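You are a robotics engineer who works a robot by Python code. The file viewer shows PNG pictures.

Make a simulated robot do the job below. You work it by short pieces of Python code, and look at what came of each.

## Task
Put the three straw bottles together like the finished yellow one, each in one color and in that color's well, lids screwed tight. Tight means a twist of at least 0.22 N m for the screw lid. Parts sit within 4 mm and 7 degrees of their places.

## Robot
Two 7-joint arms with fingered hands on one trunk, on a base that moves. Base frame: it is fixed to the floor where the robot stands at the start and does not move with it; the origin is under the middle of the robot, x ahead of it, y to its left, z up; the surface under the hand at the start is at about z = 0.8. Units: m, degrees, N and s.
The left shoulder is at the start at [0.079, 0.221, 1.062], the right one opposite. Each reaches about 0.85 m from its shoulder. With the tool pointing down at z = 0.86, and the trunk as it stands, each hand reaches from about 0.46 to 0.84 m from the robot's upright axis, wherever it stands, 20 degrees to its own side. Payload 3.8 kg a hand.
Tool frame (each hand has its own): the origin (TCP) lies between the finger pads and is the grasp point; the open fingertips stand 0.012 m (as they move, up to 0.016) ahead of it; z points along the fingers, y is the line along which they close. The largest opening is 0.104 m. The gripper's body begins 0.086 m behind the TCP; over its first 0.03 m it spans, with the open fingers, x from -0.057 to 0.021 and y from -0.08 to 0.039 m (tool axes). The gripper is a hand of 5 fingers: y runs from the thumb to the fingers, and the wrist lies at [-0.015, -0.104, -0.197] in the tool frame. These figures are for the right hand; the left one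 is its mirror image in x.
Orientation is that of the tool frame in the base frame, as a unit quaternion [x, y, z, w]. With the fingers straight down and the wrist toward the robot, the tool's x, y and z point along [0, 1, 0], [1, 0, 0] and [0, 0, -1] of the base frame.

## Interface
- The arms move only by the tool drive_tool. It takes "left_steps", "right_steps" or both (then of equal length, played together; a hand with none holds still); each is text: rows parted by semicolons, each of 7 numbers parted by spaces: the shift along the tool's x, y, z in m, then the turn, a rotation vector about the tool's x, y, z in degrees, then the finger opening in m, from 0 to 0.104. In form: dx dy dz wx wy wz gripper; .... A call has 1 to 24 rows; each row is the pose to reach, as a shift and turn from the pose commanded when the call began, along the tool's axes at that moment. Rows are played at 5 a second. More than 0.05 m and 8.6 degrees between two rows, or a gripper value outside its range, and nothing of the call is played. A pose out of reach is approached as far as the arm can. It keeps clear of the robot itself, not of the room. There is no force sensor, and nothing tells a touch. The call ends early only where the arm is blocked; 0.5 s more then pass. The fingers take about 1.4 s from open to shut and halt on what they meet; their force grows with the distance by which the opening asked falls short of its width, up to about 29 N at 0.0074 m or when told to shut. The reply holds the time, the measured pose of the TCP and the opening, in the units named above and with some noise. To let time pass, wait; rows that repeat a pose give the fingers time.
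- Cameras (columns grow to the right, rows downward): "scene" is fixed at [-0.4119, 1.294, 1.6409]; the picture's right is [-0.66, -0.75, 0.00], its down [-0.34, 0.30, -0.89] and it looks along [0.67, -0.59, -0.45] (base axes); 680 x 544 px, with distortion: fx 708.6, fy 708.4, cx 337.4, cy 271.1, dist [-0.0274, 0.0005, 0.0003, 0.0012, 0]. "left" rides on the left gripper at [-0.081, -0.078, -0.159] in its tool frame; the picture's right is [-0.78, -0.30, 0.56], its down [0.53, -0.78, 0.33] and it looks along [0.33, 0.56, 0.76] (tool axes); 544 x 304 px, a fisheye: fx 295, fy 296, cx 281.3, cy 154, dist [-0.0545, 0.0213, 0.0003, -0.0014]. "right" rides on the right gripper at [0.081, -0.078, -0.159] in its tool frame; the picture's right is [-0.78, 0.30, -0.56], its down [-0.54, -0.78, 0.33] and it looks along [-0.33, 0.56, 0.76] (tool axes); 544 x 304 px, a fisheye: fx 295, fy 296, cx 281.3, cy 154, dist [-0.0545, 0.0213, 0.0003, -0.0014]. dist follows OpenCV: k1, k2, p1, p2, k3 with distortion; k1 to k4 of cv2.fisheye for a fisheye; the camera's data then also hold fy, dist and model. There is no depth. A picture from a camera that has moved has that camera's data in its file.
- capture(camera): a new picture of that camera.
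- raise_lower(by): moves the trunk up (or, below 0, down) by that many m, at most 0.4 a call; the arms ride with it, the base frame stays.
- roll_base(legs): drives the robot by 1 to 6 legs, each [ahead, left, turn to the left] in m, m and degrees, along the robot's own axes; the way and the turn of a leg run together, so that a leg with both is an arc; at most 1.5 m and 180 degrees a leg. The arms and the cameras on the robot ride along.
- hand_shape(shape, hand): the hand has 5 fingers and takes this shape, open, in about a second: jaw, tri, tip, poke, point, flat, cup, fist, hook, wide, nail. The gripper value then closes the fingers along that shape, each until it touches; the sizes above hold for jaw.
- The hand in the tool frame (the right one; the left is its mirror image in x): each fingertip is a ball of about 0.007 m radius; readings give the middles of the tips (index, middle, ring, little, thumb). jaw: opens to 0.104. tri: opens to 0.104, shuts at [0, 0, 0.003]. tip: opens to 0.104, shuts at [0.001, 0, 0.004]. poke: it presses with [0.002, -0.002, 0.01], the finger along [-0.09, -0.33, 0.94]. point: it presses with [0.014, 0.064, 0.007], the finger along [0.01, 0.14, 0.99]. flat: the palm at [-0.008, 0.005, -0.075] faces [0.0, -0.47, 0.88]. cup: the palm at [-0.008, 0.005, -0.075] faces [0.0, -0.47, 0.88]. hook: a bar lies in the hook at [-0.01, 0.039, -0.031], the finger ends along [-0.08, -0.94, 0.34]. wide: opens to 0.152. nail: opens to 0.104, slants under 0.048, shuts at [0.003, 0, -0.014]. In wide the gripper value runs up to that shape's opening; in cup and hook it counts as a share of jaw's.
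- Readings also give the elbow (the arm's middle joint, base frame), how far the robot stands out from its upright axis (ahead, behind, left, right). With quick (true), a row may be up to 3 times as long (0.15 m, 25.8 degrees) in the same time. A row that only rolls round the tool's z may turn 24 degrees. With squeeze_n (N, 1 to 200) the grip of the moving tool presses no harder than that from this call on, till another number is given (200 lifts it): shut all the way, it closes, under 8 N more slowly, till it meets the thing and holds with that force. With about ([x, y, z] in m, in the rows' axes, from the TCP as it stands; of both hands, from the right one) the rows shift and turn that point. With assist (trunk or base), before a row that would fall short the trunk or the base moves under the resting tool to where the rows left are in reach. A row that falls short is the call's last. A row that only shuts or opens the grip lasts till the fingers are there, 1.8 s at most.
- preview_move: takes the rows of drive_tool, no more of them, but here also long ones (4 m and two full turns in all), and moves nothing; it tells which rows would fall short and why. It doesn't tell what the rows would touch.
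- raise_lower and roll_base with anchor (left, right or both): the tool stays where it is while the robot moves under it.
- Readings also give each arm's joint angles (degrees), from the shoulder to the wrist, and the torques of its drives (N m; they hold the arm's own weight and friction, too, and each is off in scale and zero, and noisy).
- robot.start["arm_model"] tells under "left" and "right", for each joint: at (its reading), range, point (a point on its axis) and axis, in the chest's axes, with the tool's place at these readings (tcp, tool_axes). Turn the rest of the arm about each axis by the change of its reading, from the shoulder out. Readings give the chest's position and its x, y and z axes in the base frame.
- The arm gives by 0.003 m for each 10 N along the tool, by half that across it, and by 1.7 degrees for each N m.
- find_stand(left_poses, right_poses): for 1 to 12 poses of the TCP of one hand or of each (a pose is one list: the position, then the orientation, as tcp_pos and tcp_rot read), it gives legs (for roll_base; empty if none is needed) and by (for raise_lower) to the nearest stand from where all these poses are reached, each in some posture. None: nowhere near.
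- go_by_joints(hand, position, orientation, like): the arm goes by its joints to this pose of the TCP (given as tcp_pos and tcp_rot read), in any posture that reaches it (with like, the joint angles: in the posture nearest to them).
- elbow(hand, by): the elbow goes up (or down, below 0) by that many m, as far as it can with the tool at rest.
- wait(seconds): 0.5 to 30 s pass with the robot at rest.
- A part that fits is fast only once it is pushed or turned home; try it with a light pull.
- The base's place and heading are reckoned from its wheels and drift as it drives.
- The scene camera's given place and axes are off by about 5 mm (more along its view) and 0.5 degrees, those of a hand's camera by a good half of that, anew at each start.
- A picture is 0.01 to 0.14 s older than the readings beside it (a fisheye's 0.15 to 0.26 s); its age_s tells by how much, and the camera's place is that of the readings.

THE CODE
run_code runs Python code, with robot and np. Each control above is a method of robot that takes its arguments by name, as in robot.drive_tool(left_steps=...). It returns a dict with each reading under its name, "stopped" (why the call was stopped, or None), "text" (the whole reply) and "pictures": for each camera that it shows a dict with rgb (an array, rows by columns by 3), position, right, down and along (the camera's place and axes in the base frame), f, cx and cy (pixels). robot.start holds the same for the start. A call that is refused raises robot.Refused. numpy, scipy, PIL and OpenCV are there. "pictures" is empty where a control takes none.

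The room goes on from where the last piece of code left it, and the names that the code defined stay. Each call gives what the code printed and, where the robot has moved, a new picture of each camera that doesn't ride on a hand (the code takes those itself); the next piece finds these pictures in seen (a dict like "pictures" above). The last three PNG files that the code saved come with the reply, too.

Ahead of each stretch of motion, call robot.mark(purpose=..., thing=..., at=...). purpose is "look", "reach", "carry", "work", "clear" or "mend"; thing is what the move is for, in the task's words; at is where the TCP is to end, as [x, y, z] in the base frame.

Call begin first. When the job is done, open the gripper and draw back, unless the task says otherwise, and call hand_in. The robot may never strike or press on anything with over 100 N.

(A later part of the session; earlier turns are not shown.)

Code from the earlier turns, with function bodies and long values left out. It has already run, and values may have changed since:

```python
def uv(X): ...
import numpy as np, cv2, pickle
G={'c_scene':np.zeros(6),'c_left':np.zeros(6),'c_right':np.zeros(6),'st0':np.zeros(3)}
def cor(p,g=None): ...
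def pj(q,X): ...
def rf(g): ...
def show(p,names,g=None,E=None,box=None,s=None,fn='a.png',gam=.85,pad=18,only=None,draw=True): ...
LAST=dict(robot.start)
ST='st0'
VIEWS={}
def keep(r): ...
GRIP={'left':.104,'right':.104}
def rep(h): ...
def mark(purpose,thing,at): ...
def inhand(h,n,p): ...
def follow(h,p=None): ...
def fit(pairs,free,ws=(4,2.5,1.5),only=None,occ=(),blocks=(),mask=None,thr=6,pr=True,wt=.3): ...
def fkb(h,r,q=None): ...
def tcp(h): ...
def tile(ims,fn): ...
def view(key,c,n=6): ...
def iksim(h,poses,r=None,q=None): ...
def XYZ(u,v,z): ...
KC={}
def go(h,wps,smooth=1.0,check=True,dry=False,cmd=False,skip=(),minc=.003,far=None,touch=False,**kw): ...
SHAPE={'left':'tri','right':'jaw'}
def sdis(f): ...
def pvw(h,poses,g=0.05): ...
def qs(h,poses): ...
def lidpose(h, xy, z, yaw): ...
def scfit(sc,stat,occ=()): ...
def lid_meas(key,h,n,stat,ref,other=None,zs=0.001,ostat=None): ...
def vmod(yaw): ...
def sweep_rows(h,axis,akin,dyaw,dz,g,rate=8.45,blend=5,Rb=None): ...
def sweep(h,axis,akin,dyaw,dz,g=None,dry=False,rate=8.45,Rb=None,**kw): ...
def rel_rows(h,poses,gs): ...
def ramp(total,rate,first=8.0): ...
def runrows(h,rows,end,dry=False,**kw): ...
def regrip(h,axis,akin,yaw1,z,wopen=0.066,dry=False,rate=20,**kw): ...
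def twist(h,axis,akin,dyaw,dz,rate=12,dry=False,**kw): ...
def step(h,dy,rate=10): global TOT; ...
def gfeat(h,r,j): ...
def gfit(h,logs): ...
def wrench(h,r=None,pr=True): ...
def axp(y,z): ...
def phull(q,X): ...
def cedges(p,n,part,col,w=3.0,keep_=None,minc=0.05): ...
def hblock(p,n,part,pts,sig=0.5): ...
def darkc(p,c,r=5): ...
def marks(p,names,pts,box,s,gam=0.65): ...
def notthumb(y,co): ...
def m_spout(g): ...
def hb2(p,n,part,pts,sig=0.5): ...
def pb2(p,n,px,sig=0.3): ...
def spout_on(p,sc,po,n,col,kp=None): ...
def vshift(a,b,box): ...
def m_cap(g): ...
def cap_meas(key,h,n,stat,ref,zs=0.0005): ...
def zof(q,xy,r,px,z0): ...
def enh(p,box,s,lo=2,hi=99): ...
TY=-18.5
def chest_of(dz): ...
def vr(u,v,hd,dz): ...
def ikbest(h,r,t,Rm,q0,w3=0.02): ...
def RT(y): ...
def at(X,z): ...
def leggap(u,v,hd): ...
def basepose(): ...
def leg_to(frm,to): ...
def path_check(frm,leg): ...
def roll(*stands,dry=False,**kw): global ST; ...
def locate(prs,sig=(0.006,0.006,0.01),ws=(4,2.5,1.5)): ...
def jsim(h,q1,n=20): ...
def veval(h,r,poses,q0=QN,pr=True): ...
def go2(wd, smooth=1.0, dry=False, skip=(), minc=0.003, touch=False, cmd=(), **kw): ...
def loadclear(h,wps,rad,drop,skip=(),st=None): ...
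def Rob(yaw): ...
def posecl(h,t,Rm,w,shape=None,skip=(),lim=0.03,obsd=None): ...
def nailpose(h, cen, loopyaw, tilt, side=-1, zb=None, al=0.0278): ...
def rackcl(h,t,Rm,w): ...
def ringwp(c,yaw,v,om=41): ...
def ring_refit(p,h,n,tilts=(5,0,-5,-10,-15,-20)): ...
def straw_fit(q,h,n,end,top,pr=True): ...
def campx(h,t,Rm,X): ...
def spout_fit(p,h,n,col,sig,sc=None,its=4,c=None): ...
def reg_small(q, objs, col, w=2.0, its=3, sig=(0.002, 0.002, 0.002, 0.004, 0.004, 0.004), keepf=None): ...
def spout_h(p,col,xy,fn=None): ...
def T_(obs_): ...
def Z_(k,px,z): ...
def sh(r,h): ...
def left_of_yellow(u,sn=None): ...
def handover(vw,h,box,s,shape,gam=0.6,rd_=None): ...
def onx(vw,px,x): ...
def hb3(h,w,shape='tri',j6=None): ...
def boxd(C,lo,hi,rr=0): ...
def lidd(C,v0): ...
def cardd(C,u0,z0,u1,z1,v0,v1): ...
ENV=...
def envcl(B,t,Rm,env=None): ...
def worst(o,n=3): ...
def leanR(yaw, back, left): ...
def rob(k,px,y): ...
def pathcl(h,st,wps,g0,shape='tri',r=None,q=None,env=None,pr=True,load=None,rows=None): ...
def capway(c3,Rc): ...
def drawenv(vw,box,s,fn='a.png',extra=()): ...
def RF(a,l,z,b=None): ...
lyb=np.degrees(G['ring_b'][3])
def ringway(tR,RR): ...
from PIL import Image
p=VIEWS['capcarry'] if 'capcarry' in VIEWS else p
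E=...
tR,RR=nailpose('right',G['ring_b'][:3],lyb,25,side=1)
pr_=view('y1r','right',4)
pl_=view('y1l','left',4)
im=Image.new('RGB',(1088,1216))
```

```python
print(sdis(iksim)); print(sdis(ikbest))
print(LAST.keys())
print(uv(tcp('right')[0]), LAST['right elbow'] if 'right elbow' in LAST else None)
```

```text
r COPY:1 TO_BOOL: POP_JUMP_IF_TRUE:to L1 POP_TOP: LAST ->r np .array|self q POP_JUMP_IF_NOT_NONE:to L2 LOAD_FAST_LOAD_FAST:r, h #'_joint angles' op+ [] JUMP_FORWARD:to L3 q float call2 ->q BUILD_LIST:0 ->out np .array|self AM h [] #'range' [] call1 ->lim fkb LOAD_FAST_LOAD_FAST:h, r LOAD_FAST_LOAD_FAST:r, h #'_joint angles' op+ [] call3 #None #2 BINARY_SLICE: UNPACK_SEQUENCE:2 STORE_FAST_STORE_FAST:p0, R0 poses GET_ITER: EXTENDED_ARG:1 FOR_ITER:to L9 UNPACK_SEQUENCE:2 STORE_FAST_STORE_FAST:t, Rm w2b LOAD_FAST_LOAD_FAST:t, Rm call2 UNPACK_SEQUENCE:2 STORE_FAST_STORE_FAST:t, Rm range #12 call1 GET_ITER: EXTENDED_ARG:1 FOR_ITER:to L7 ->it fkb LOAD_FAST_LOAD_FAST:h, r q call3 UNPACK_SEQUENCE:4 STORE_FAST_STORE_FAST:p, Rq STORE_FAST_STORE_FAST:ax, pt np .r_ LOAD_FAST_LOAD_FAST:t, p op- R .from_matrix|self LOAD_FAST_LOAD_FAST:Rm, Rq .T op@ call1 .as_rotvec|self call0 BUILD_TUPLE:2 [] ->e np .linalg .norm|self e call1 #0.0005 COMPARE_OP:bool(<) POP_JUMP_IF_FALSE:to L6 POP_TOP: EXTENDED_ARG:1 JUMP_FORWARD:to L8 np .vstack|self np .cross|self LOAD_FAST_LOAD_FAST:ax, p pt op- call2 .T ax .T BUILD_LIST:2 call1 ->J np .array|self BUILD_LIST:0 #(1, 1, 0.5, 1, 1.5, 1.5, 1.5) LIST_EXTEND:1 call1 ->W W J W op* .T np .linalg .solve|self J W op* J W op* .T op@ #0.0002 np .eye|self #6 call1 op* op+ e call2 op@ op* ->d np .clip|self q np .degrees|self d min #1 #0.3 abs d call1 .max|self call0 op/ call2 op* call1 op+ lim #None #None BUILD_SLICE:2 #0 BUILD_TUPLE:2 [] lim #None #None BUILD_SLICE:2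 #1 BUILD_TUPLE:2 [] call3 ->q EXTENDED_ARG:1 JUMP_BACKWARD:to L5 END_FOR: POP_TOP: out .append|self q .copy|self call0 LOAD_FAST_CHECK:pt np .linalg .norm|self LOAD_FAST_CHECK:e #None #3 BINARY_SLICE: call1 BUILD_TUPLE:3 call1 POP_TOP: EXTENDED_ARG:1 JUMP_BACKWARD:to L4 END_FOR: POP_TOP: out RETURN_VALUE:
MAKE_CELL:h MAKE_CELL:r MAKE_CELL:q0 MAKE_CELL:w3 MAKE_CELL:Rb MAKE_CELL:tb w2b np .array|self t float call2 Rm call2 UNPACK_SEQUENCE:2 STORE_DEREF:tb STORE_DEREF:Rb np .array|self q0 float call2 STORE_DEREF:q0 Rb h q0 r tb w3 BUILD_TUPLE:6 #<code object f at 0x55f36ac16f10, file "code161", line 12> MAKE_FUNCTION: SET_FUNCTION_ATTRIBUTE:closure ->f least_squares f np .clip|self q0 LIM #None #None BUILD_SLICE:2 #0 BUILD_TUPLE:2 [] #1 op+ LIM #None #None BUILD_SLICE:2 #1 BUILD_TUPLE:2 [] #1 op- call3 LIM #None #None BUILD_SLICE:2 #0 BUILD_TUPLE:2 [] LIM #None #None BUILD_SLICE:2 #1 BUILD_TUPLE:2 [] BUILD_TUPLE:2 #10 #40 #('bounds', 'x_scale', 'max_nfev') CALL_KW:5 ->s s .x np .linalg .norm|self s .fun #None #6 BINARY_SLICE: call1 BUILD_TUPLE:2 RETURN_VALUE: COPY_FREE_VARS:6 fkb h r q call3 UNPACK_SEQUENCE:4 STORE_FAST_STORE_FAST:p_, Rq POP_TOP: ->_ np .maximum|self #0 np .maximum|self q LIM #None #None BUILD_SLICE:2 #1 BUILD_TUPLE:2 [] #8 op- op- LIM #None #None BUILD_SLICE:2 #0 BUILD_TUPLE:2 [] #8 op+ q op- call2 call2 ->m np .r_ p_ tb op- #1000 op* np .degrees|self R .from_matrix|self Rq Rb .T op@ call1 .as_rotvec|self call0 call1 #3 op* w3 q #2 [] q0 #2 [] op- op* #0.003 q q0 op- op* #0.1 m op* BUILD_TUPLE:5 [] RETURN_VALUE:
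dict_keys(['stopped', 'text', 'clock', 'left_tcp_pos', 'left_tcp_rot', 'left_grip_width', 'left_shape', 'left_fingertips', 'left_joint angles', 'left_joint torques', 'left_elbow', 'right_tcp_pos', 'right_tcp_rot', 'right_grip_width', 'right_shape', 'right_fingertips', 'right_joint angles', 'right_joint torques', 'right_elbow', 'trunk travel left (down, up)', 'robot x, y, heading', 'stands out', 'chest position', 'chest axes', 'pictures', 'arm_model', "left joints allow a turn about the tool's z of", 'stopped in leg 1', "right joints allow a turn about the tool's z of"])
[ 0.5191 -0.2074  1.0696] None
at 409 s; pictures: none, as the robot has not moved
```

```python
print(sdis(pathcl)[:3500]); print(sdis(locate)); print(sdis(go))
```

```text
rows POP_JUMP_IF_NOT_NONE:to L1 plan BUILD_LIST:0 st LIST_EXTEND:1 g0 LIST_APPEND:1 wps LIST_APPEND:1 CALL_INTRINSIC_1:INTRINSIC_LIST_TO_TUPLE CALL_FUNCTION_EX:0 JUMP_FORWARD:to L2 rows ->rows np .vstack|self np .r_ np .zeros|self #6 call1 g0 BUILD_TUPLE:2 [] rows BUILD_LIST:2 call1 ->rr rr GET_ITER: LOAD_FAST_AND_CLEAR:x SWAP:2 BUILD_LIST:0 SWAP:2 GET_ITER: FOR_ITER:to L5 STORE_FAST_LOAD_FAST:x, st #0 [] st #1 [] x #None #3 BINARY_SLICE: op@ op+ st #1 [] rv np .radians|self x #3 #6 BINARY_SLICE: call1 call1 op@ BUILD_TUPLE:2 LIST_APPEND:2 JUMP_BACKWARD:to L4 END_FOR: POP_TOP: ->poses ->x iksim LOAD_FAST_LOAD_FAST:h, poses LOAD_FAST_LOAD_FAST:r, q call4 ->sim stT ST G call2 UNPACK_SEQUENCE:2 ->A ->tt BUILD_MAP:0 ->res enumerate zip LOAD_FAST_LOAD_FAST:poses, sim call2 call1 GET_ITER: EXTENDED_ARG:1 FOR_ITER:to L18 UNPACK_SEQUENCE:2 ->i UNPACK_SEQUENCE:2 UNPACK_SEQUENCE:2 ->t ->Rm UNPACK_SEQUENCE:3 ->qq ->pt ->err pt A .T op@ tt op+ ->pt Rm .T pt #5 [] pt #4 [] op- op@ ->f np .cross|self f BUILD_LIST:0 #(0, 0.62, 0.78) LIST_EXTEND:1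 call2 ->j6 j6 np .linalg .norm|self j6 call1 op/= ->j6 hb3 h max rr i #6 BUILD_TUPLE:2 [] load COPY:1 TO_BOOL: POP_JUMP_IF_TRUE:to L8 POP_TOP: #0.0 call2 shape j6 call4 ->B B np .linspace|self #0.05 #1 #10 call3 GET_ITER: LOAD_FAST_AND_CLEAR:f_ SWAP:2 BUILD_LIST:0 SWAP:2 GET_ITER: L10::to L13 ->f_ #'forearm' Rm .T pt #5 [] pt #4 [] pt #5 [] op- f_ op* op+ t op- op@ f_ #0.75 COMPARE_OP:bool(<) POP_JUMP_IF_FALSE:to L11 #0.025 JUMP_FORWARD:to L12 L11::0.04 L12::3 LIST_APPEND:2 JUMP_BACKWARD:to L10 L13::END_FOR POP_TOP: L14::2 ->f_ #'forearm' Rm .T pt #4 [] pt #3 [] op+ #2 op/ t op- op@ #0.045 BUILD_TUPLE:3 #'elbow' Rm .T pt #3 [] t op- op@ #0.072 BUILD_TUPLE:3 BUILD_LIST:2 op+ op+= ->B envcl B t Rm env call4 .items|self call0 GET_ITER: L15::to L17 UNPACK_SEQUENCE:2 ->k ->v k res CONTAINS_OP:1 POP_JUMP_IF_TRUE:to L16 v #0 [] res k [] #0 [] COMPARE_OP:bool(<) POP_JUMP_IF_TRUE:to L16 JUMP_BACKWARD:to L15 L16::v #0 [] v #1 [] i BUILD_TUPLE:3 res k STORE_SUBSCR: JUMP_BACKWARD:to L15 L17::END_FOR POP_TOP: EXTENDED_ARG:1 JUMP_BACKWARD:to L7 L18::END_FOR POP_TOP: max #<code object <genexpr> at 0x7f5a78789a30, file "code274", line 11> MAKE_FUNCTION: sim GET_ITER: call0 call1 ->e pr TO_BOOL: POP_JUMP_IF_FALSE:to L23 print #'  ' len rows call1 #'rows' sorted res .items|self call0 GET_ITER: LOAD_FAST_AND_CLEAR:k LOAD_FAST_AND_CLEAR:v SWAP:3 L19::0 SWAP:2 GET_ITER: L20::to L21 UNPACK_SEQUENCE:2 ->k ->v v #0 [] k v #1 [] v #2 [] BUILD_TUPLE:4 LIST_APPEND:2 JUMP_BACKWARD:to L20 L21::END_FOR POP_TOP: L22::3 ->v ->k call1 #None #4 BINARY_SLICE: #'q' sim #-1 [] #0 [] .round|self #0 call1 #'elbow' uv sim #-1 [] #1 [] #3 [] A .T op@ tt op+ call1 .round|self #3 call1 #'ikerr %.4f' e op% call9 POP_TOP: L23::min #<code object <genexpr> at 0x7f5a7878a630, file "code274", line 13> MAKE_FUNCTION: res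 .values|self call0 GET_ITER: call0 call1 e sim BUILD_TUPLE:3 RETURN_VALUE: L24::2 POP_TOP: SWAP:2 ->x RERAISE:0 L25::2 POP_TOP: SWAP:2 ->f_ RERAISE:0 L26::2 POP_TOP: SWAP:3 ->v ->k RERAISE:0 RETURN_GENERATOR: POP_TOP: .0 GET_ITER: FOR_ITER:to L3 STORE_FAST_LOAD_FAST:s, s #2 [] YIELD_VALUE:0 POP_TOP: JUMP_BACKWARD:to L2 END_FOR: POP_TOP: RETURN_CONST:None CALL_INTRINSIC_1:INTRINSIC_STOPITERATION_ERROR RERAISE:1 RETURN_GENERATOR: POP_TOP: .0 GET_ITER: FOR_ITER:to L3 STORE_FAST_LOAD_FAST:v, v #0 [] YIELD_VALUE:0 POP_TOP: JUMP_BACKWARD:to L2 END_FOR: POP_TOP: RETURN_CONST:None CALL_INTRINSIC_1:INTRINSIC_STOPITERATION_ERROR RERAISE:1
fit prs ST #None list sig call1 BUILD_TUPLE:2 BUILD_MAP:1 ws #0.08 #3 #('ws', 'wt', 'thr') CALL_KW:5 RETURN_VALUE:
MAKE_CELL:rows tcp h call1 ->meas h KC CONTAINS_OP:1 POP_JUMP_IF_FALSE:to L1 meas KC h STORE_SUBSCR: far POP_JUMP_IF_NOT_NONE:to L2 np .linalg .norm|self np .array|self wps #-1 [] #0 [] call1 meas #0 [] op- call1 #0.08 COMPARE_OP:> ->far cmd TO_BOOL: POP_JUMP_IF_FALSE:to L3 CMD h [] JUMP_FORWARD:to L5 far TO_BOOL: POP_JUMP_IF_FALSE:to L4 KC h [] JUMP_FORWARD:to L5 meas ->st plan BUILD_LIST:0 st LIST_EXTEND:1 GRIP h [] LIST_APPEND:1 wps LIST_APPEND:1 smooth LIST_APPEND:1 CALL_INTRINSIC_1:INTRINSIC_LIST_TO_TUPLE CALL_FUNCTION_EX:0 STORE_DEREF:rows check TO_BOOL: POP_JUMP_IF_TRUE:to L6 dry TO_BOOL: POP_JUMP_IF_FALSE:to L9 clearance LOAD_FAST_LOAD_FAST:h, st rows skip call4 UNPACK_SEQUENCE:2 STORE_FAST_STORE_FAST:c, q prev h rows call2 UNPACK_SEQUENCE:2 ->ok ->t ok TO_BOOL: POP_JUMP_IF_FALSE:to L7 dry TO_BOOL: POP_JUMP_IF_TRUE:to L7 LOAD_FAST_LOAD_FAST:c, minc COMPARE_OP:bool(<) POP_JUMP_IF_FALSE:to L9 print len rows call1 #'rows:' t call3 POP_TOP: dry TO_BOOL: POP_JUMP_IF_FALSE:to L8 ok RETURN_VALUE: RuntimeError #'out of reach or too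 close' call1 RAISE_VARARGS:1 play h rows BUILD_MAP:1 BUILD_TUPLE:1 BUILD_MAP:0 kw DICT_MERGE:1 CALL_FUNCTION_EX:1 ->r rows BUILD_TUPLE:1 #<code object <lambda> at 0x7f5a71f10d50, file "<string>", line 15> MAKE_FUNCTION: SET_FUNCTION_ATTRIBUTE:closure ->ap ap st call1 CMD h STORE_SUBSCR: ap KC h [] call1 KC h STORE_SUBSCR: rep h call1 POP_TOP: tcp h call1 UNPACK_SEQUENCE:2 ->p ->Rm p KC h [] #0 [] op- ->dp R .from_matrix|self Rm KC h [] #1 [] .T op@ call1 .as_rotvec|self call0 ->dr print #'   actual-aim uvz mm' uv p CMD h [] #0 [] op- call1 #1000.0 op* .round|self #1 call1 #'deg' uv np .degrees|self R .from_matrix|self Rm CMD h [] #1 [] .T op@ call1 .as_rotvec|self call0 call1 call1 .round|self #2 call1 #'| actual-cmd' uv dp call1 #1000.0 op* .round|self #1 call1 uv np .degrees|self dr call1 call1 .round|self #2 call1 #'elbow' LAST h #'_elbow' op+ [] call9 POP_TOP: r .get|self #'stopped' call1 TO_BOOL: POP_JUMP_IF_FALSE:to L10 KC .pop|self h call1 POP_TOP: r RETURN_VALUE: L10::touch TO_BOOL: POP_JUMP_IF_TRUE:to L11 KC h [] #0 [] #0.4 dp op* op+ rv #0.35 dr op* call1 KC h [] #1 [] op@ BUILD_TUPLE:2 KC h STORE_SUBSCR: L11::r RETURN_VALUE: COPY_FREE_VARS:1 s #0 [] s #1 [] rows #-1 #None #3 BUILD_SLICE:2 BUILD_TUPLE:2 [] op@ op+ s #1 [] rv np .radians|self rows #-1 #3 #6 BUILD_SLICE:2 BUILD_TUPLE:2 [] call1 call1 op@ BUILD_TUPLE:2 RETURN_VALUE:
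at 409 s; pictures: none, as the robot has not moved
```

```python
t0,R0=tcp('right'); q0=np.array(LAST['right_joint angles'],float)
tR,RR=nailpose('right',G['ring_b'][:3],lyb,25,side=1)
print('tR',uv(tR),'z axis',uv(RR[:,2]),'y',uv(RR[:,1]))
way=ringway(tR,RR)+[(tR,RR,0.04,0.05)]
print(LAST['right_elbow'],LAST['chest position'])
for j3 in (-60,-75,-85,-95,-105):
    qq=q0.copy(); qq[2]=j3
    q,e=ikbest('right',LAST,t0,R0,qq,w3=1.0)
    pt=fkb('right',LAST,q)[3]
    print(j3,q.round(0),round(e,2),'elbow',pt[3].round(3))
    c,e,sim=pathcl('right',(t0,R0),way,0.048,'nail',q=q)
```

```text
tR [ 0.8197 -0.466   0.7943] z axis [ 0.0356 -0.4211 -0.9063] y [0.9964 0.0842 0.    ]
[0.1947, -0.6051, 1.092] [-0.0246, -0.1462, 1.12]
-60 [ 101.   72.  -60.  128.   73. -102.   67.] 0.0 elbow [ 0.174 -0.621  1.128]
   23 rows [(-6, 'purple', 'forearm', 23), (10, 'card3', 'cam', 22), (23, 'teal', 'forearm', 22), (27, 'wall', 'finger', 20)] q [ 72.  57. -66.  51.  43. -51.  19.] elbow [ 0.392 -0.469  1.038] ikerr 0.0004
-75 [115.  74. -75. 128.  76. -98.  68.] 0.0 elbow [ 0.164 -0.624  1.146]
   23 rows [(6, 'purple', 'forearm', 23), (10, 'card3', 'cam', 22), (27, 'wall', 'finger', 20), (31, 'teal', 'forearm', 22)] q [ 80.  58. -82.  51.  49. -48.  22.] elbow [ 0.396 -0.47   1.056] ikerr 0.0004
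-85 [124.  75. -85. 128.  77. -96.  68.] 0.0 elbow [ 0.158 -0.626  1.158]
   23 rows [(10, 'card3', 'cam', 22), (11, 'purple', 'neck', 21), (27, 'wall', 'finger', 20), (38, 'teal', 'forearm', 22)] q [ 86.  59. -92.  51.  54. -46.  25.] elbow [ 0.399 -0.469  1.067] ikerr 0.0004
-95 [133.  75. -95. 128.  79. -93.  69.] 0.0 elbow [ 0.152 -0.626  1.168]
   23 rows [(10, 'card3', 'cam', 22), (11, 'purple', 'neck', 21), (27, 'wall', 'finger', 20), (44, 'teal', 'forearm', 22)] q [  91.   58. -102.   51.   58.  -44.   27.] elbow [ 0.402 -0.467  1.079] ikerr 0.0003
-105 [ 143.   74. -105.  128.   80.  -91.   69.] 0.0 elbow [ 0.146 -0.626  1.179]
   23 rows [(10, 'card3', 'cam', 22), (11, 'purple', 'neck', 21), (27, 'wall', 'finger', 20), (48, 'sandw', 'cam', 23)] q [  97.   57. -112.   51.   62.  -41.   29.] elbow [ 0.405 -0.463  1.09 ] ikerr 0.0003
at 409 s; pictures: none, as the robot has not moved
```

```python
mark('reach','blue ring',tR)
keep(robot.hand_shape(shape='nail',hand='right')); SHAPE['right']='nail'; GRIP['right']=LAST['right_grip_width']
print(LAST['right_grip_width'],LAST['right_fingertips'])
keep(robot.elbow(hand='right',by=0.08)); KC.pop('right',None)
rep('right'); print(LAST['text'][:300])
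t0,R0=tcp('right')
GRIP['right']=round(LAST['right_grip_width'],3)
c,e,sim=pathcl('right',(t0,R0),way,GRIP['right'],'nail')
print(go('right',way[:2],dry=True,skip=('wall',)))
```

```text
0.0907 [[0.0001, 0.0577, 0.002], [-0.0093, -0.0042, -0.0434], [-0.0249, -0.0072, -0.0548], [-0.0364, -0.0082, -0.0615], [-0.0004, -0.058, 0.0008]]
right t=412.1 tcp [ 0.4268 -0.361   1.0695] yaw -12.16 tilt [-0.19  0.09] grip 0.0907 q [132.5, 74.8, -94.0, 128.1, 78.5, -93.5, 68.3] tq [8.87, -4.62, 7.23, -2.93, -0.72, 0.36, -0.01]
clock: 412.1
left_tcp_pos: [0.3092, 0.1425, 1.0611]
left_tcp_rot: [0.842, 0.54, -0.002, -0.002]
left_grip_width: 0.0125
left_shape: tri
left_fingertips: [[-0.0091, 0.0139, 0.0053], [0.0084, 0.0096, 0.0046], [0.0249, -0.005, -0.0642], [0.0362, -0.0057, -0.0706], [-0.0004, -0.0179, 0.0035]]
left_joint
   23 rows [(10, 'card3', 'cam', 22), (11, 'purple', 'neck', 21), (27, 'wall', 'finger', 20), (44, 'teal', 'forearm', 22)] q [  91.   58. -101.   51.   58.  -44.   26.] elbow [ 0.401 -0.465  1.077] ikerr 0.0003
   clear: {} elbow end [ 0.215 -0.593  1.11 ] q [ 101.   64. -100.   61.   58.  -55.   22.] ikerr 0.0000
16 rows: every row is in reach
True
at 413 s; pictures: scene
```

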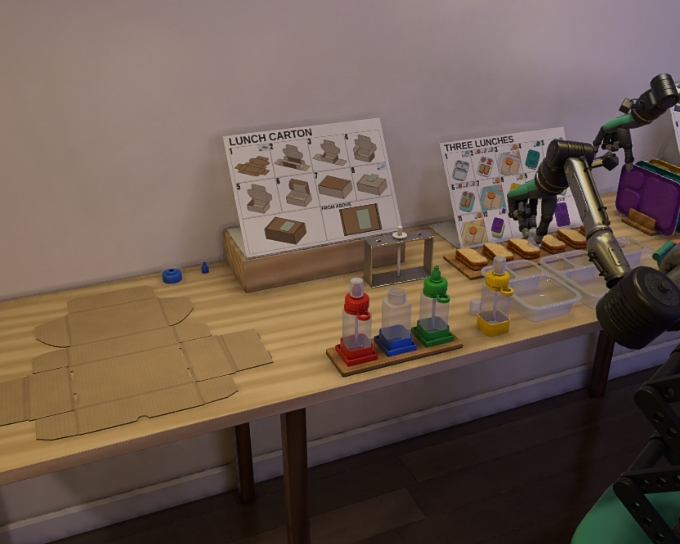

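```python
c,e,sim=pathcl('right',(t0,R0),way[:2],GRIP['right'],'nail')
if c>=15:
    mark('reach','blue ring',tR)
    r=go('right',way[:2],skip=('wall',))
    pr_=view('y2r','right',6)
    drawenv(pr_,(0,0,544,304),2.5,'a.png')
    show(pr_,['ring_b'],fn='b.png',pad=25)
```

```text
16 rows [(19, 'purple', 'thumb', 13), (32, 'wall', 'finger', 15), (56, 'card3', 'cam', 16), (60, 'teal', 'thumb', 14)] q [ 101.   64. -100.   61.   58.  -55.   22.] elbow [ 0.391 -0.487  1.11 ] ikerr 0.0000
   clear: {} elbow end [ 0.215 -0.593  1.11 ] q [ 101.   64. -100.   61.   58.  -55.   22.] ikerr 0.0000
right t=417.0 tcp [ 0.6275 -0.6936  0.8844] yaw -13.63 tilt [ -5.66 -23.48] grip 0.0433 q [105.5, 62.6, -108.0, 59.8, 61.0, -52.5, 23.4] tq [15.19, -1.05, 6.79, -1.45, -0.69, 0.56, 0.06]
   actual-aim uvz mm [ 0.5 -0.7  0.1] deg [ 0.07 -0.02  0.04] | actual-cmd [ 0.5 -0.7  0.1] [ 0.07 -0.02  0.04] elbow [0.2165, -0.5937, 1.1236]
at 417 s; pictures: scene, a.png, b.png
```

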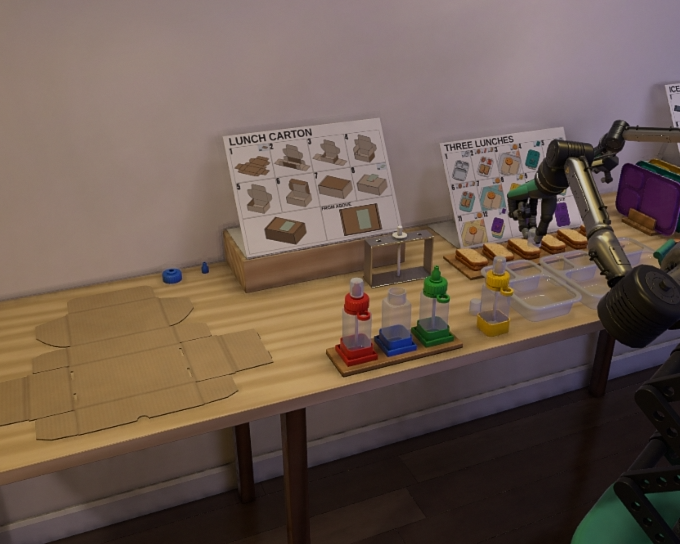

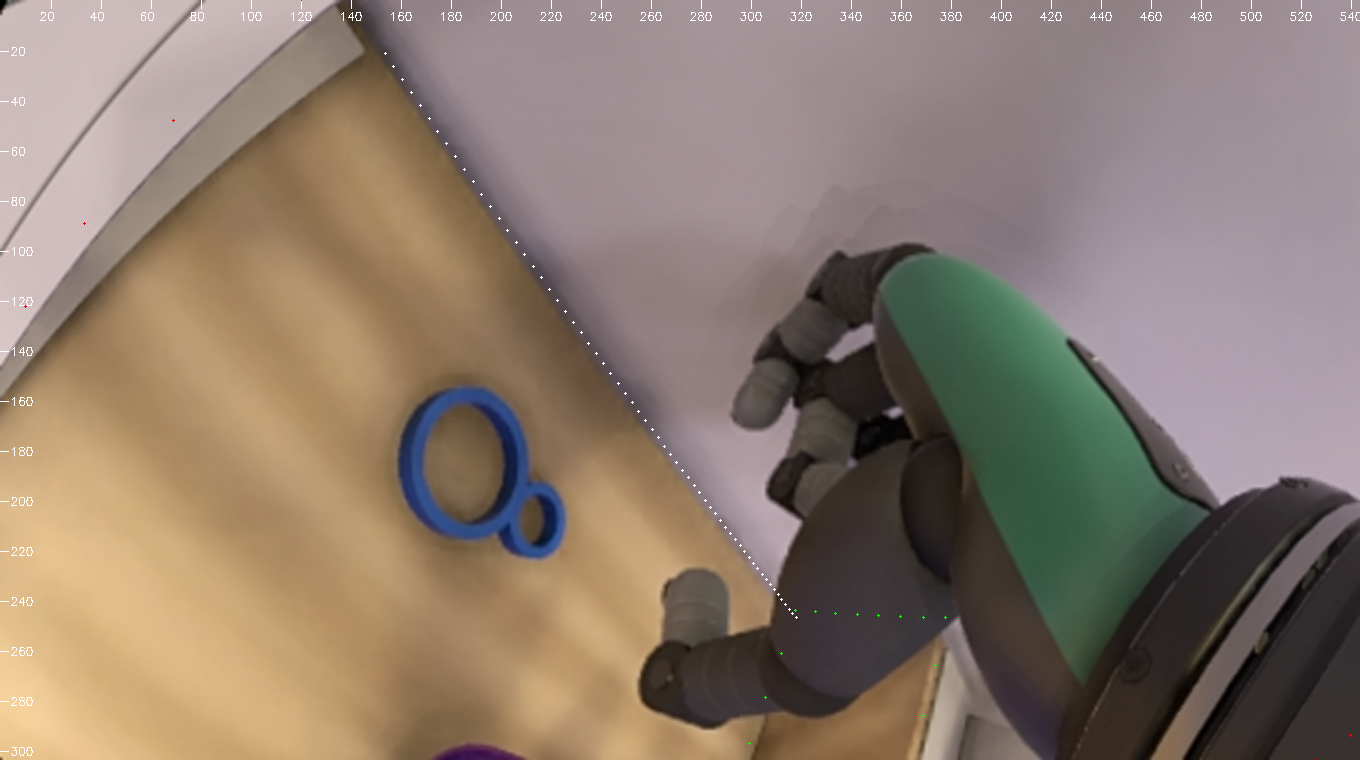

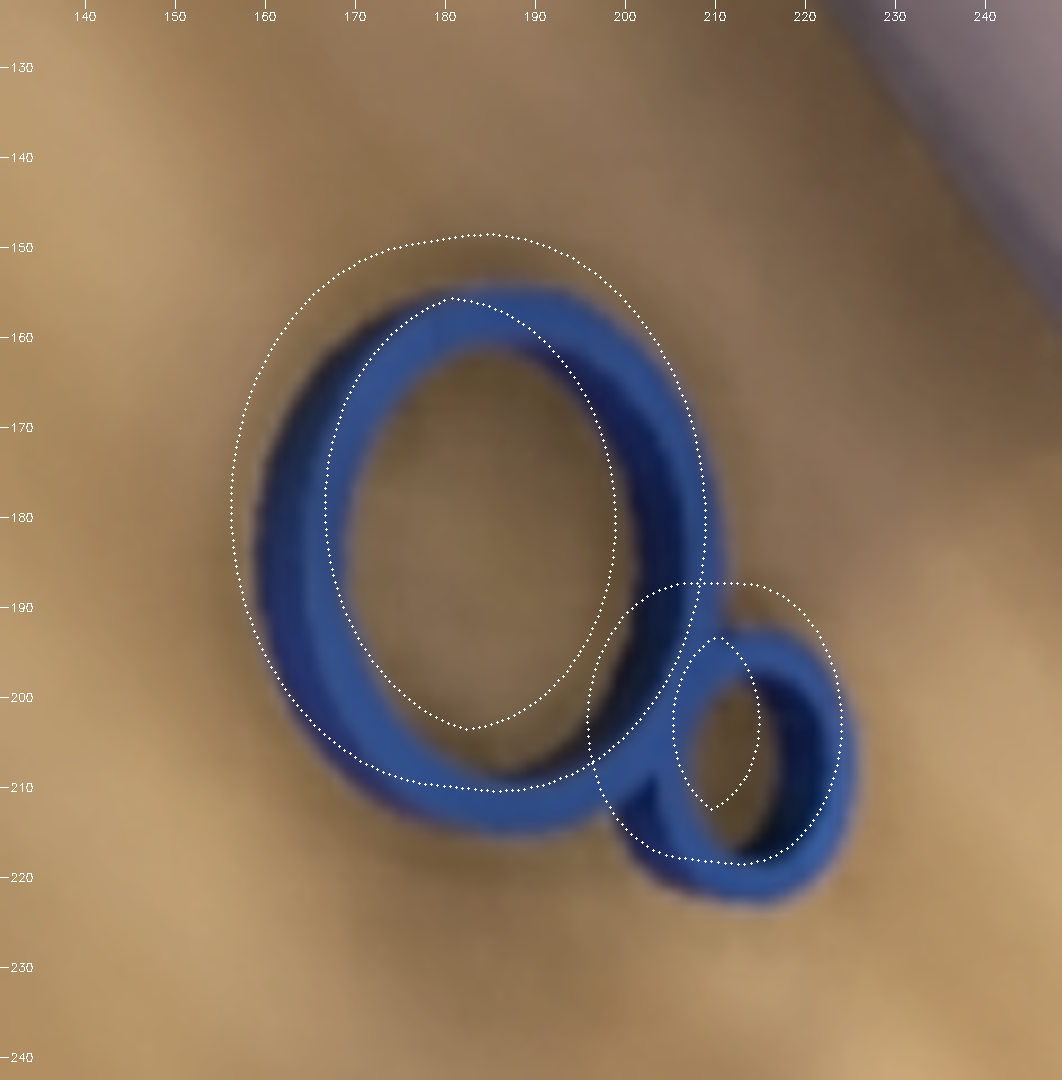

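```python
old=G['ring_b'].copy()
E=fit([(pr_,['ring_b'])],{'ring_b':(None,[0.01,0.01,0,0.2,0,0])},ws=(7,4,2.5,1.5),wt=0.1)
d=G['ring_b']-old; print('shift uv mm',uv(d[:3])*1e3,np.degrees(d[3]))
show(pr_,['ring_b'],E=E,fn='b.png',pad=15)
newring=G['ring_b'].copy()
# treat the shift as drift of the stand
G['ring_b'][:2]=old[:2]
G[ST]=G[ST]+np.r_[-d[0],-d[1],0]
E=fit([(pr_,['ring_b'])],{'ring_b':(None,[0.01,0.01,0,0.2,0,0])},ws=(3,2.5,1.5),wt=0.1)
drawenv(pr_,(0,0,544,304),2.5,'a.png')
KC.pop('right',None);KC.pop('left',None)
print(uv(tcp('right')[0]),uv(G['ring_b'][:3]),np.degrees(G['ring_b'][3])-TY)
```

```text
med res 0.104 n 195
ring_b [ 0.6343 -0.6733  0.8002] [-103.8    0.     0. ] moved [-3.1 -3.6  0. ] sd [0.12 0.12 0.  ] [0.41 0.   0.  ]
shift uv mm [-1.7923 -4.4424  0.    ] -0.12788715502432732
med res 0.104 n 195
ring_b [ 0.6374 -0.6696  0.8002] [-103.79    0.      0.  ] moved [-0. -0.  0.] sd [0.12 0.12 0.  ] [0.41 0.   0.  ]
[ 0.817  -0.4542  0.8844] [ 0.8169 -0.4328  0.8002] -85.29164616372346
at 417 s; pictures: b.png, a.png
```

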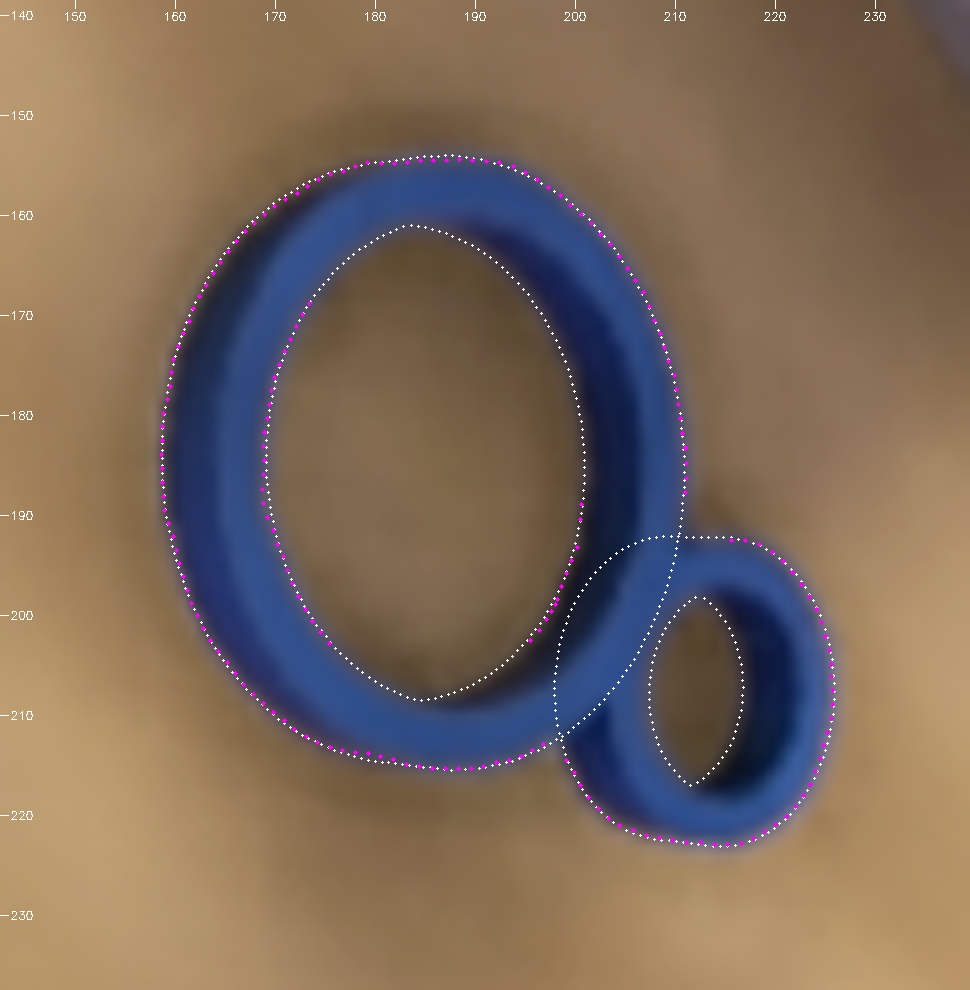

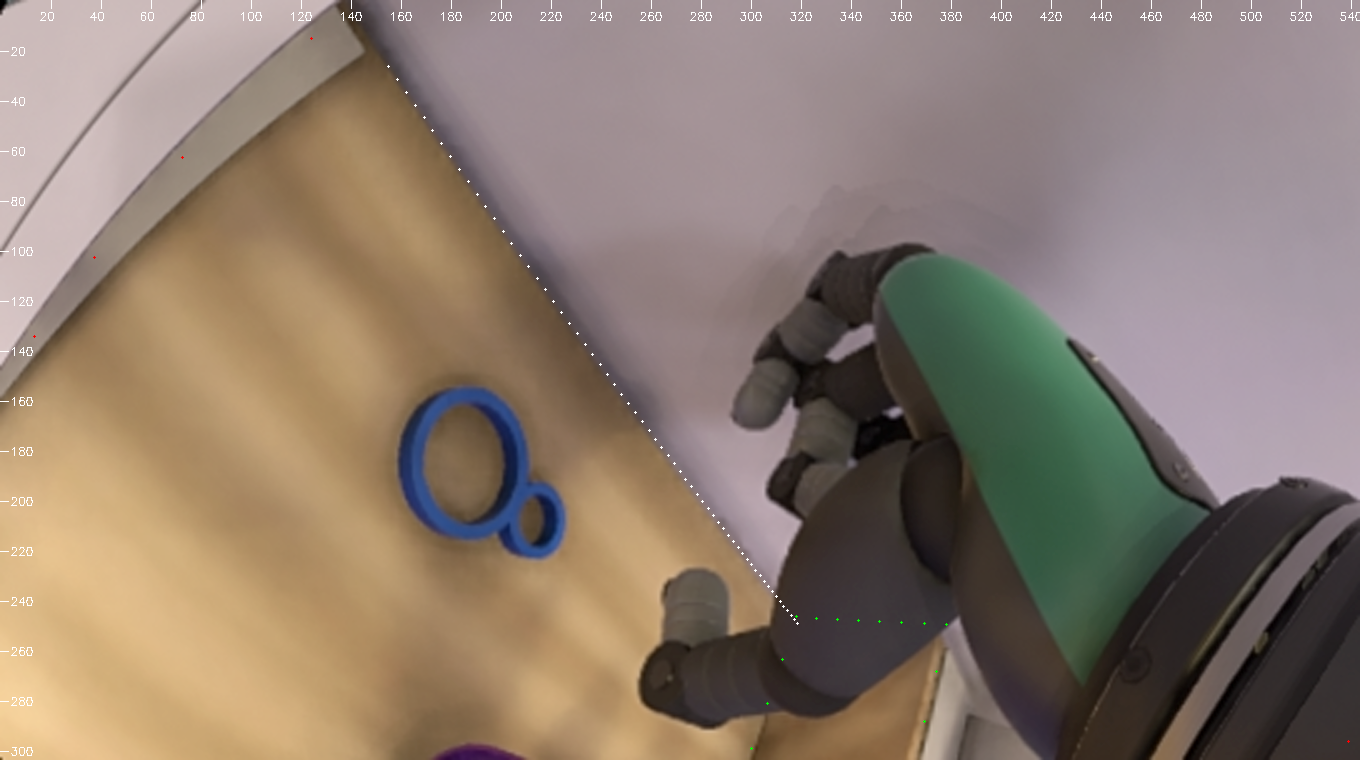

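```python
print(sdis(lidd))
lyb=np.degrees(G['ring_b'][3])
tR,RR=nailpose('right',G['ring_b'][:3],lyb,25,side=1)
P=np.array([XYZ(0.728-0.02+0.02*np.cos(a),-0.467,0.974-0.02+0.02*np.sin(a)) for a in np.linspace(-0.3,1.9,9)])
print(pj(cor(pr_),P).round(0))
way=ringway(tR,RR)+[(tR,RR,0.04,0.05)]
t0,R0=tcp('right')
c,e,sim=pathcl('right',(t0,R0),way[2:3],GRIP['right'],'nail')
c2,e,sim=pathcl('right',(t0,R0),way[2:],GRIP['right'],'nail')
```

```text
np .maximum|self np .maximum|self np .array|self #0.53 #0.835 BUILD_LIST:2 call1 C #None #None BUILD_SLICE:2 #0 #2 BUILD_LIST:2 BUILD_TUPLE:2 [] op- C #None #None BUILD_SLICE:2 #0 #2 BUILD_LIST:2 BUILD_TUPLE:2 [] np .array|self #0.703 #0.949 BUILD_LIST:2 call1 op- call2 #0 call2 ->d np .hypot|self np .maximum|self np .linalg .norm|self d #1 #('axis',) CALL_KW:2 #0.025 op- #0 call2 np .maximum|self abs C #None #None BUILD_SLICE:2 #1 BUILD_TUPLE:2 [] v0 op- call1 #0.006 op- #0 call2 call2 RETURN_VALUE:
[[338. 363.]
 [349. 364.]
 [359. 367.]
 [368. 372.]
 [374. 380.]
 [378. 389.]
 [379. 400.]
 [376. 410.]
 [371. 419.]]
   7 rows [(13, 'purple', 'neck', 6), (19, 'card3', 'cam', 7), (27, 'wall', 'finger', 6), (59, 'teal', 'thumb', 6)] q [  97.   59. -109.   54.   61.  -44.   27.] elbow [ 0.401 -0.467  1.097] ikerr 0.0003
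   9 rows [(10, 'card3', 'cam', 8), (11, 'purple', 'neck', 7), (27, 'wall', 'finger', 6), (48, 'sandw', 'cam', 9)] q [  94.   58. -109.   51.   61.  -42.   28.] elbow [ 0.404 -0.461  1.088] ikerr 0.0003
at 417 s; pictures: none, as the robot has not moved
```

```python
P=np.array([XYZ(0.703+0.025*np.cos(a),v,0.835+0.025*np.sin(a)) for v in(-0.461,-0.473) for a in np.linspace(-1.6,0.0,6)]+[XYZ(0.728,-0.461,z) for z in (0.85,0.87,0.89)])
px=pj(cor(pr_),P); print(px.round(0))
im=Image.fromarray(pr_['rgb'].astype('uint8')); 
from PIL import ImageDraw
big=Image.new('RGB',(544*3,380*3)); big.paste(im.resize((544*3,304*3),Image.BICUBIC),(0,0)); dr=ImageDraw.Draw(big)
for x,y in px: dr.ellipse([(x+.5)*3-2,(y+.5)*3-2,(x+.5)*3+2,(y+.5)*3+2],fill=(0,255,255))
big.crop((120*3,240*3,300*3,380*3)).resize((1080,840)).save('a.png')
```

```text
[[149. 326.]
 [154. 318.]
 [160. 312.]
 [168. 308.]
 [175. 306.]
 [182. 308.]
 [160. 331.]
 [165. 323.]
 [171. 317.]
 [179. 313.]
 [186. 312.]
 [194. 314.]
 [196. 314.]
 [217. 324.]
 [242. 333.]]
at 417 s; pictures: a.png
```

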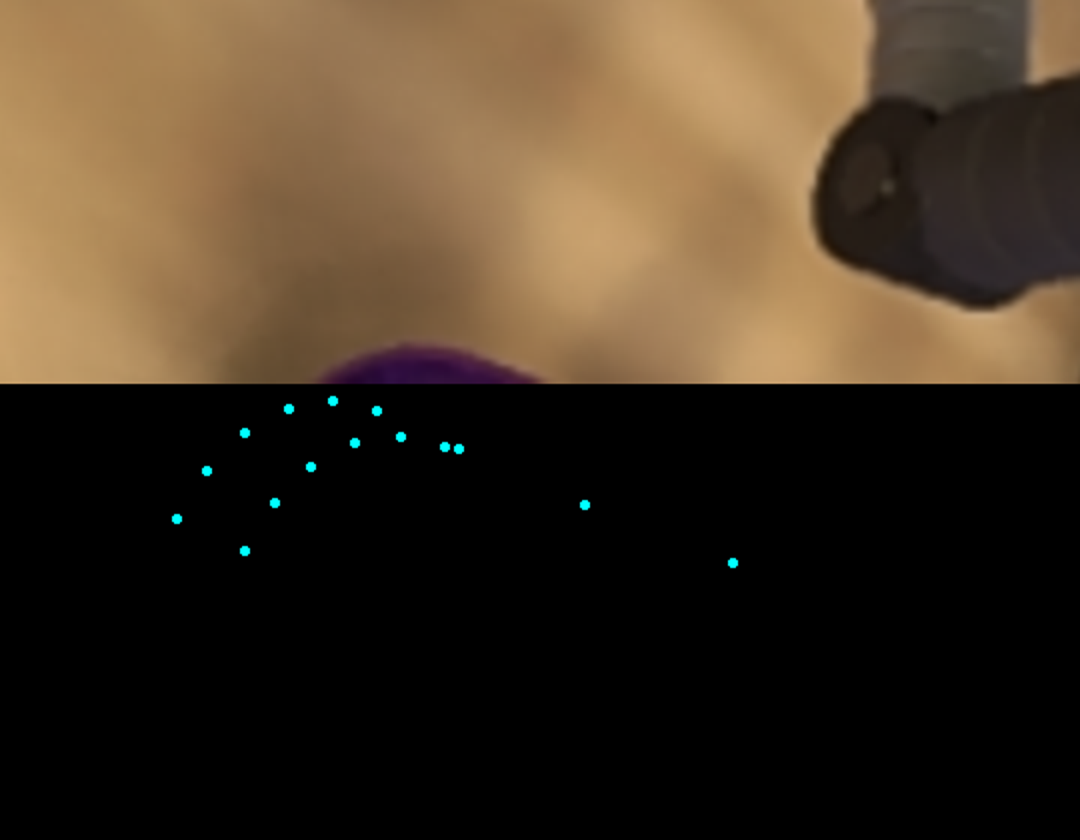

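```python
def lidoutline(u0=0.505,u1=0.728,z0=0.81,z1=0.974,r=0.025,v=-0.461):
    pts=[]
    for (cu,cz,a0) in ((u1-r,z1-r,0),(u0+r,z1-r,90),(u0+r,z0+r,180),(u1-r,z0+r,270)):
        for a in np.radians(np.linspace(a0,a0+90,7)): pts.append((cu+r*np.cos(a),cz+r*np.sin(a)))
    out=[]
    for i in range(len(pts)):
        a,b=np.array(pts[i]),np.array(pts[(i+1)%len(pts)])
        n=max(1,int(np.linalg.norm(b-a)/0.008))
        for f in np.arange(n)/n: out.append(XYZ(*( (a+(b-a)*f)[0],v,(a+(b-a)*f)[1])))
    return np.array(out)
def ov(vw,P,box,s):
    px=pj(cor(vw),P); im=Image.fromarray(vw['rgb'].astype('uint8')).crop(box).resize(((box[2]-box[0])*s,(box[3]-box[1])*s),Image.BICUBIC); dr=ImageDraw.Draw(im)
    for x,y in px:
        X=(x+.5-box[0])*s;Y=(y+.5-box[1])*s; dr.ellipse([X-1.5,Y-1.5,X+1.5,Y+1.5],fill=(0,255,255))
    return im
P=lidoutline()
print([k for k in VIEWS if k[0] in 'xy' or k.startswith('cap') or k.startswith('sx')])
ims=[ov(VIEWS[k],P,(0,0,544,304),2) for k in ('capcarry','x1l','x2l','x1r','x2r','x3r')]
big=Image.new('RGB',(1088*2,608*3))
for i,im in enumerate(ims): big.paste(im,((i%2)*1088,(i//2)*608))
big.save('a.png')
sc=view('sy2','scene',6)
ov(sc,P,(590,140,680,260),8).save('b.png')
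```

```text
['x1l', 'x1r', 'sx1', 'x2l', 'x2r', 'x3l', 'x3r', 'x4l', 'x4r', 'x5l', 'x6l', 'x6r', 'capcarry', 'y1r', 'y1l', 'y2r']
at 417 s; pictures: b.png
```

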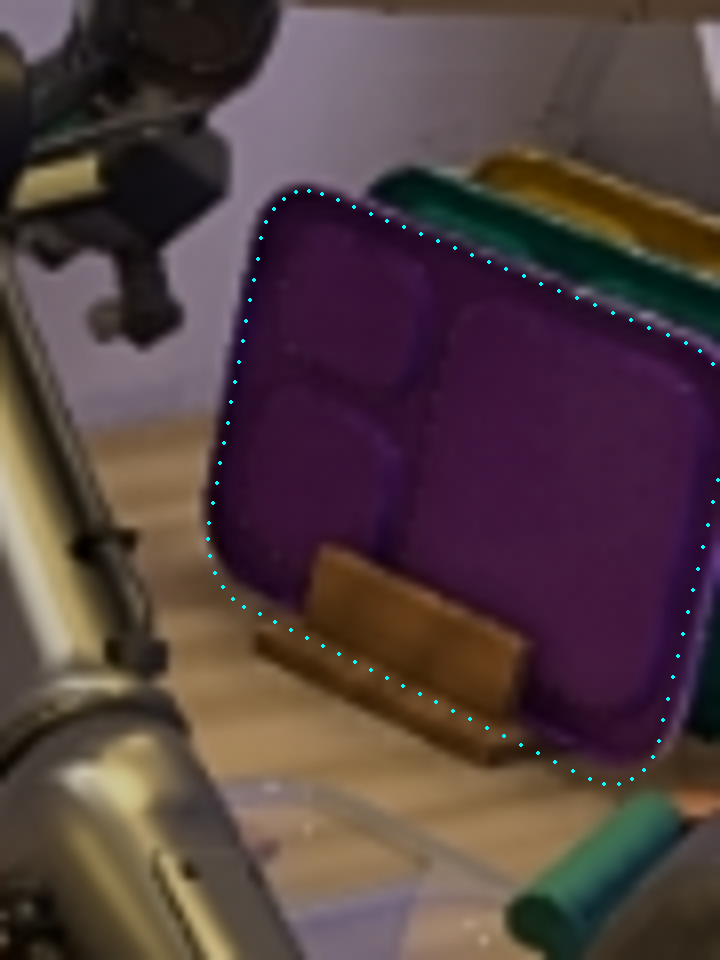

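```python
big.resize((1632,1368)).save('c.png')
ov(VIEWS['capcarry'],P,(150,230,370,304),6).save('b.png')
```

```text
at 417 s; pictures: c.png, b.png
```

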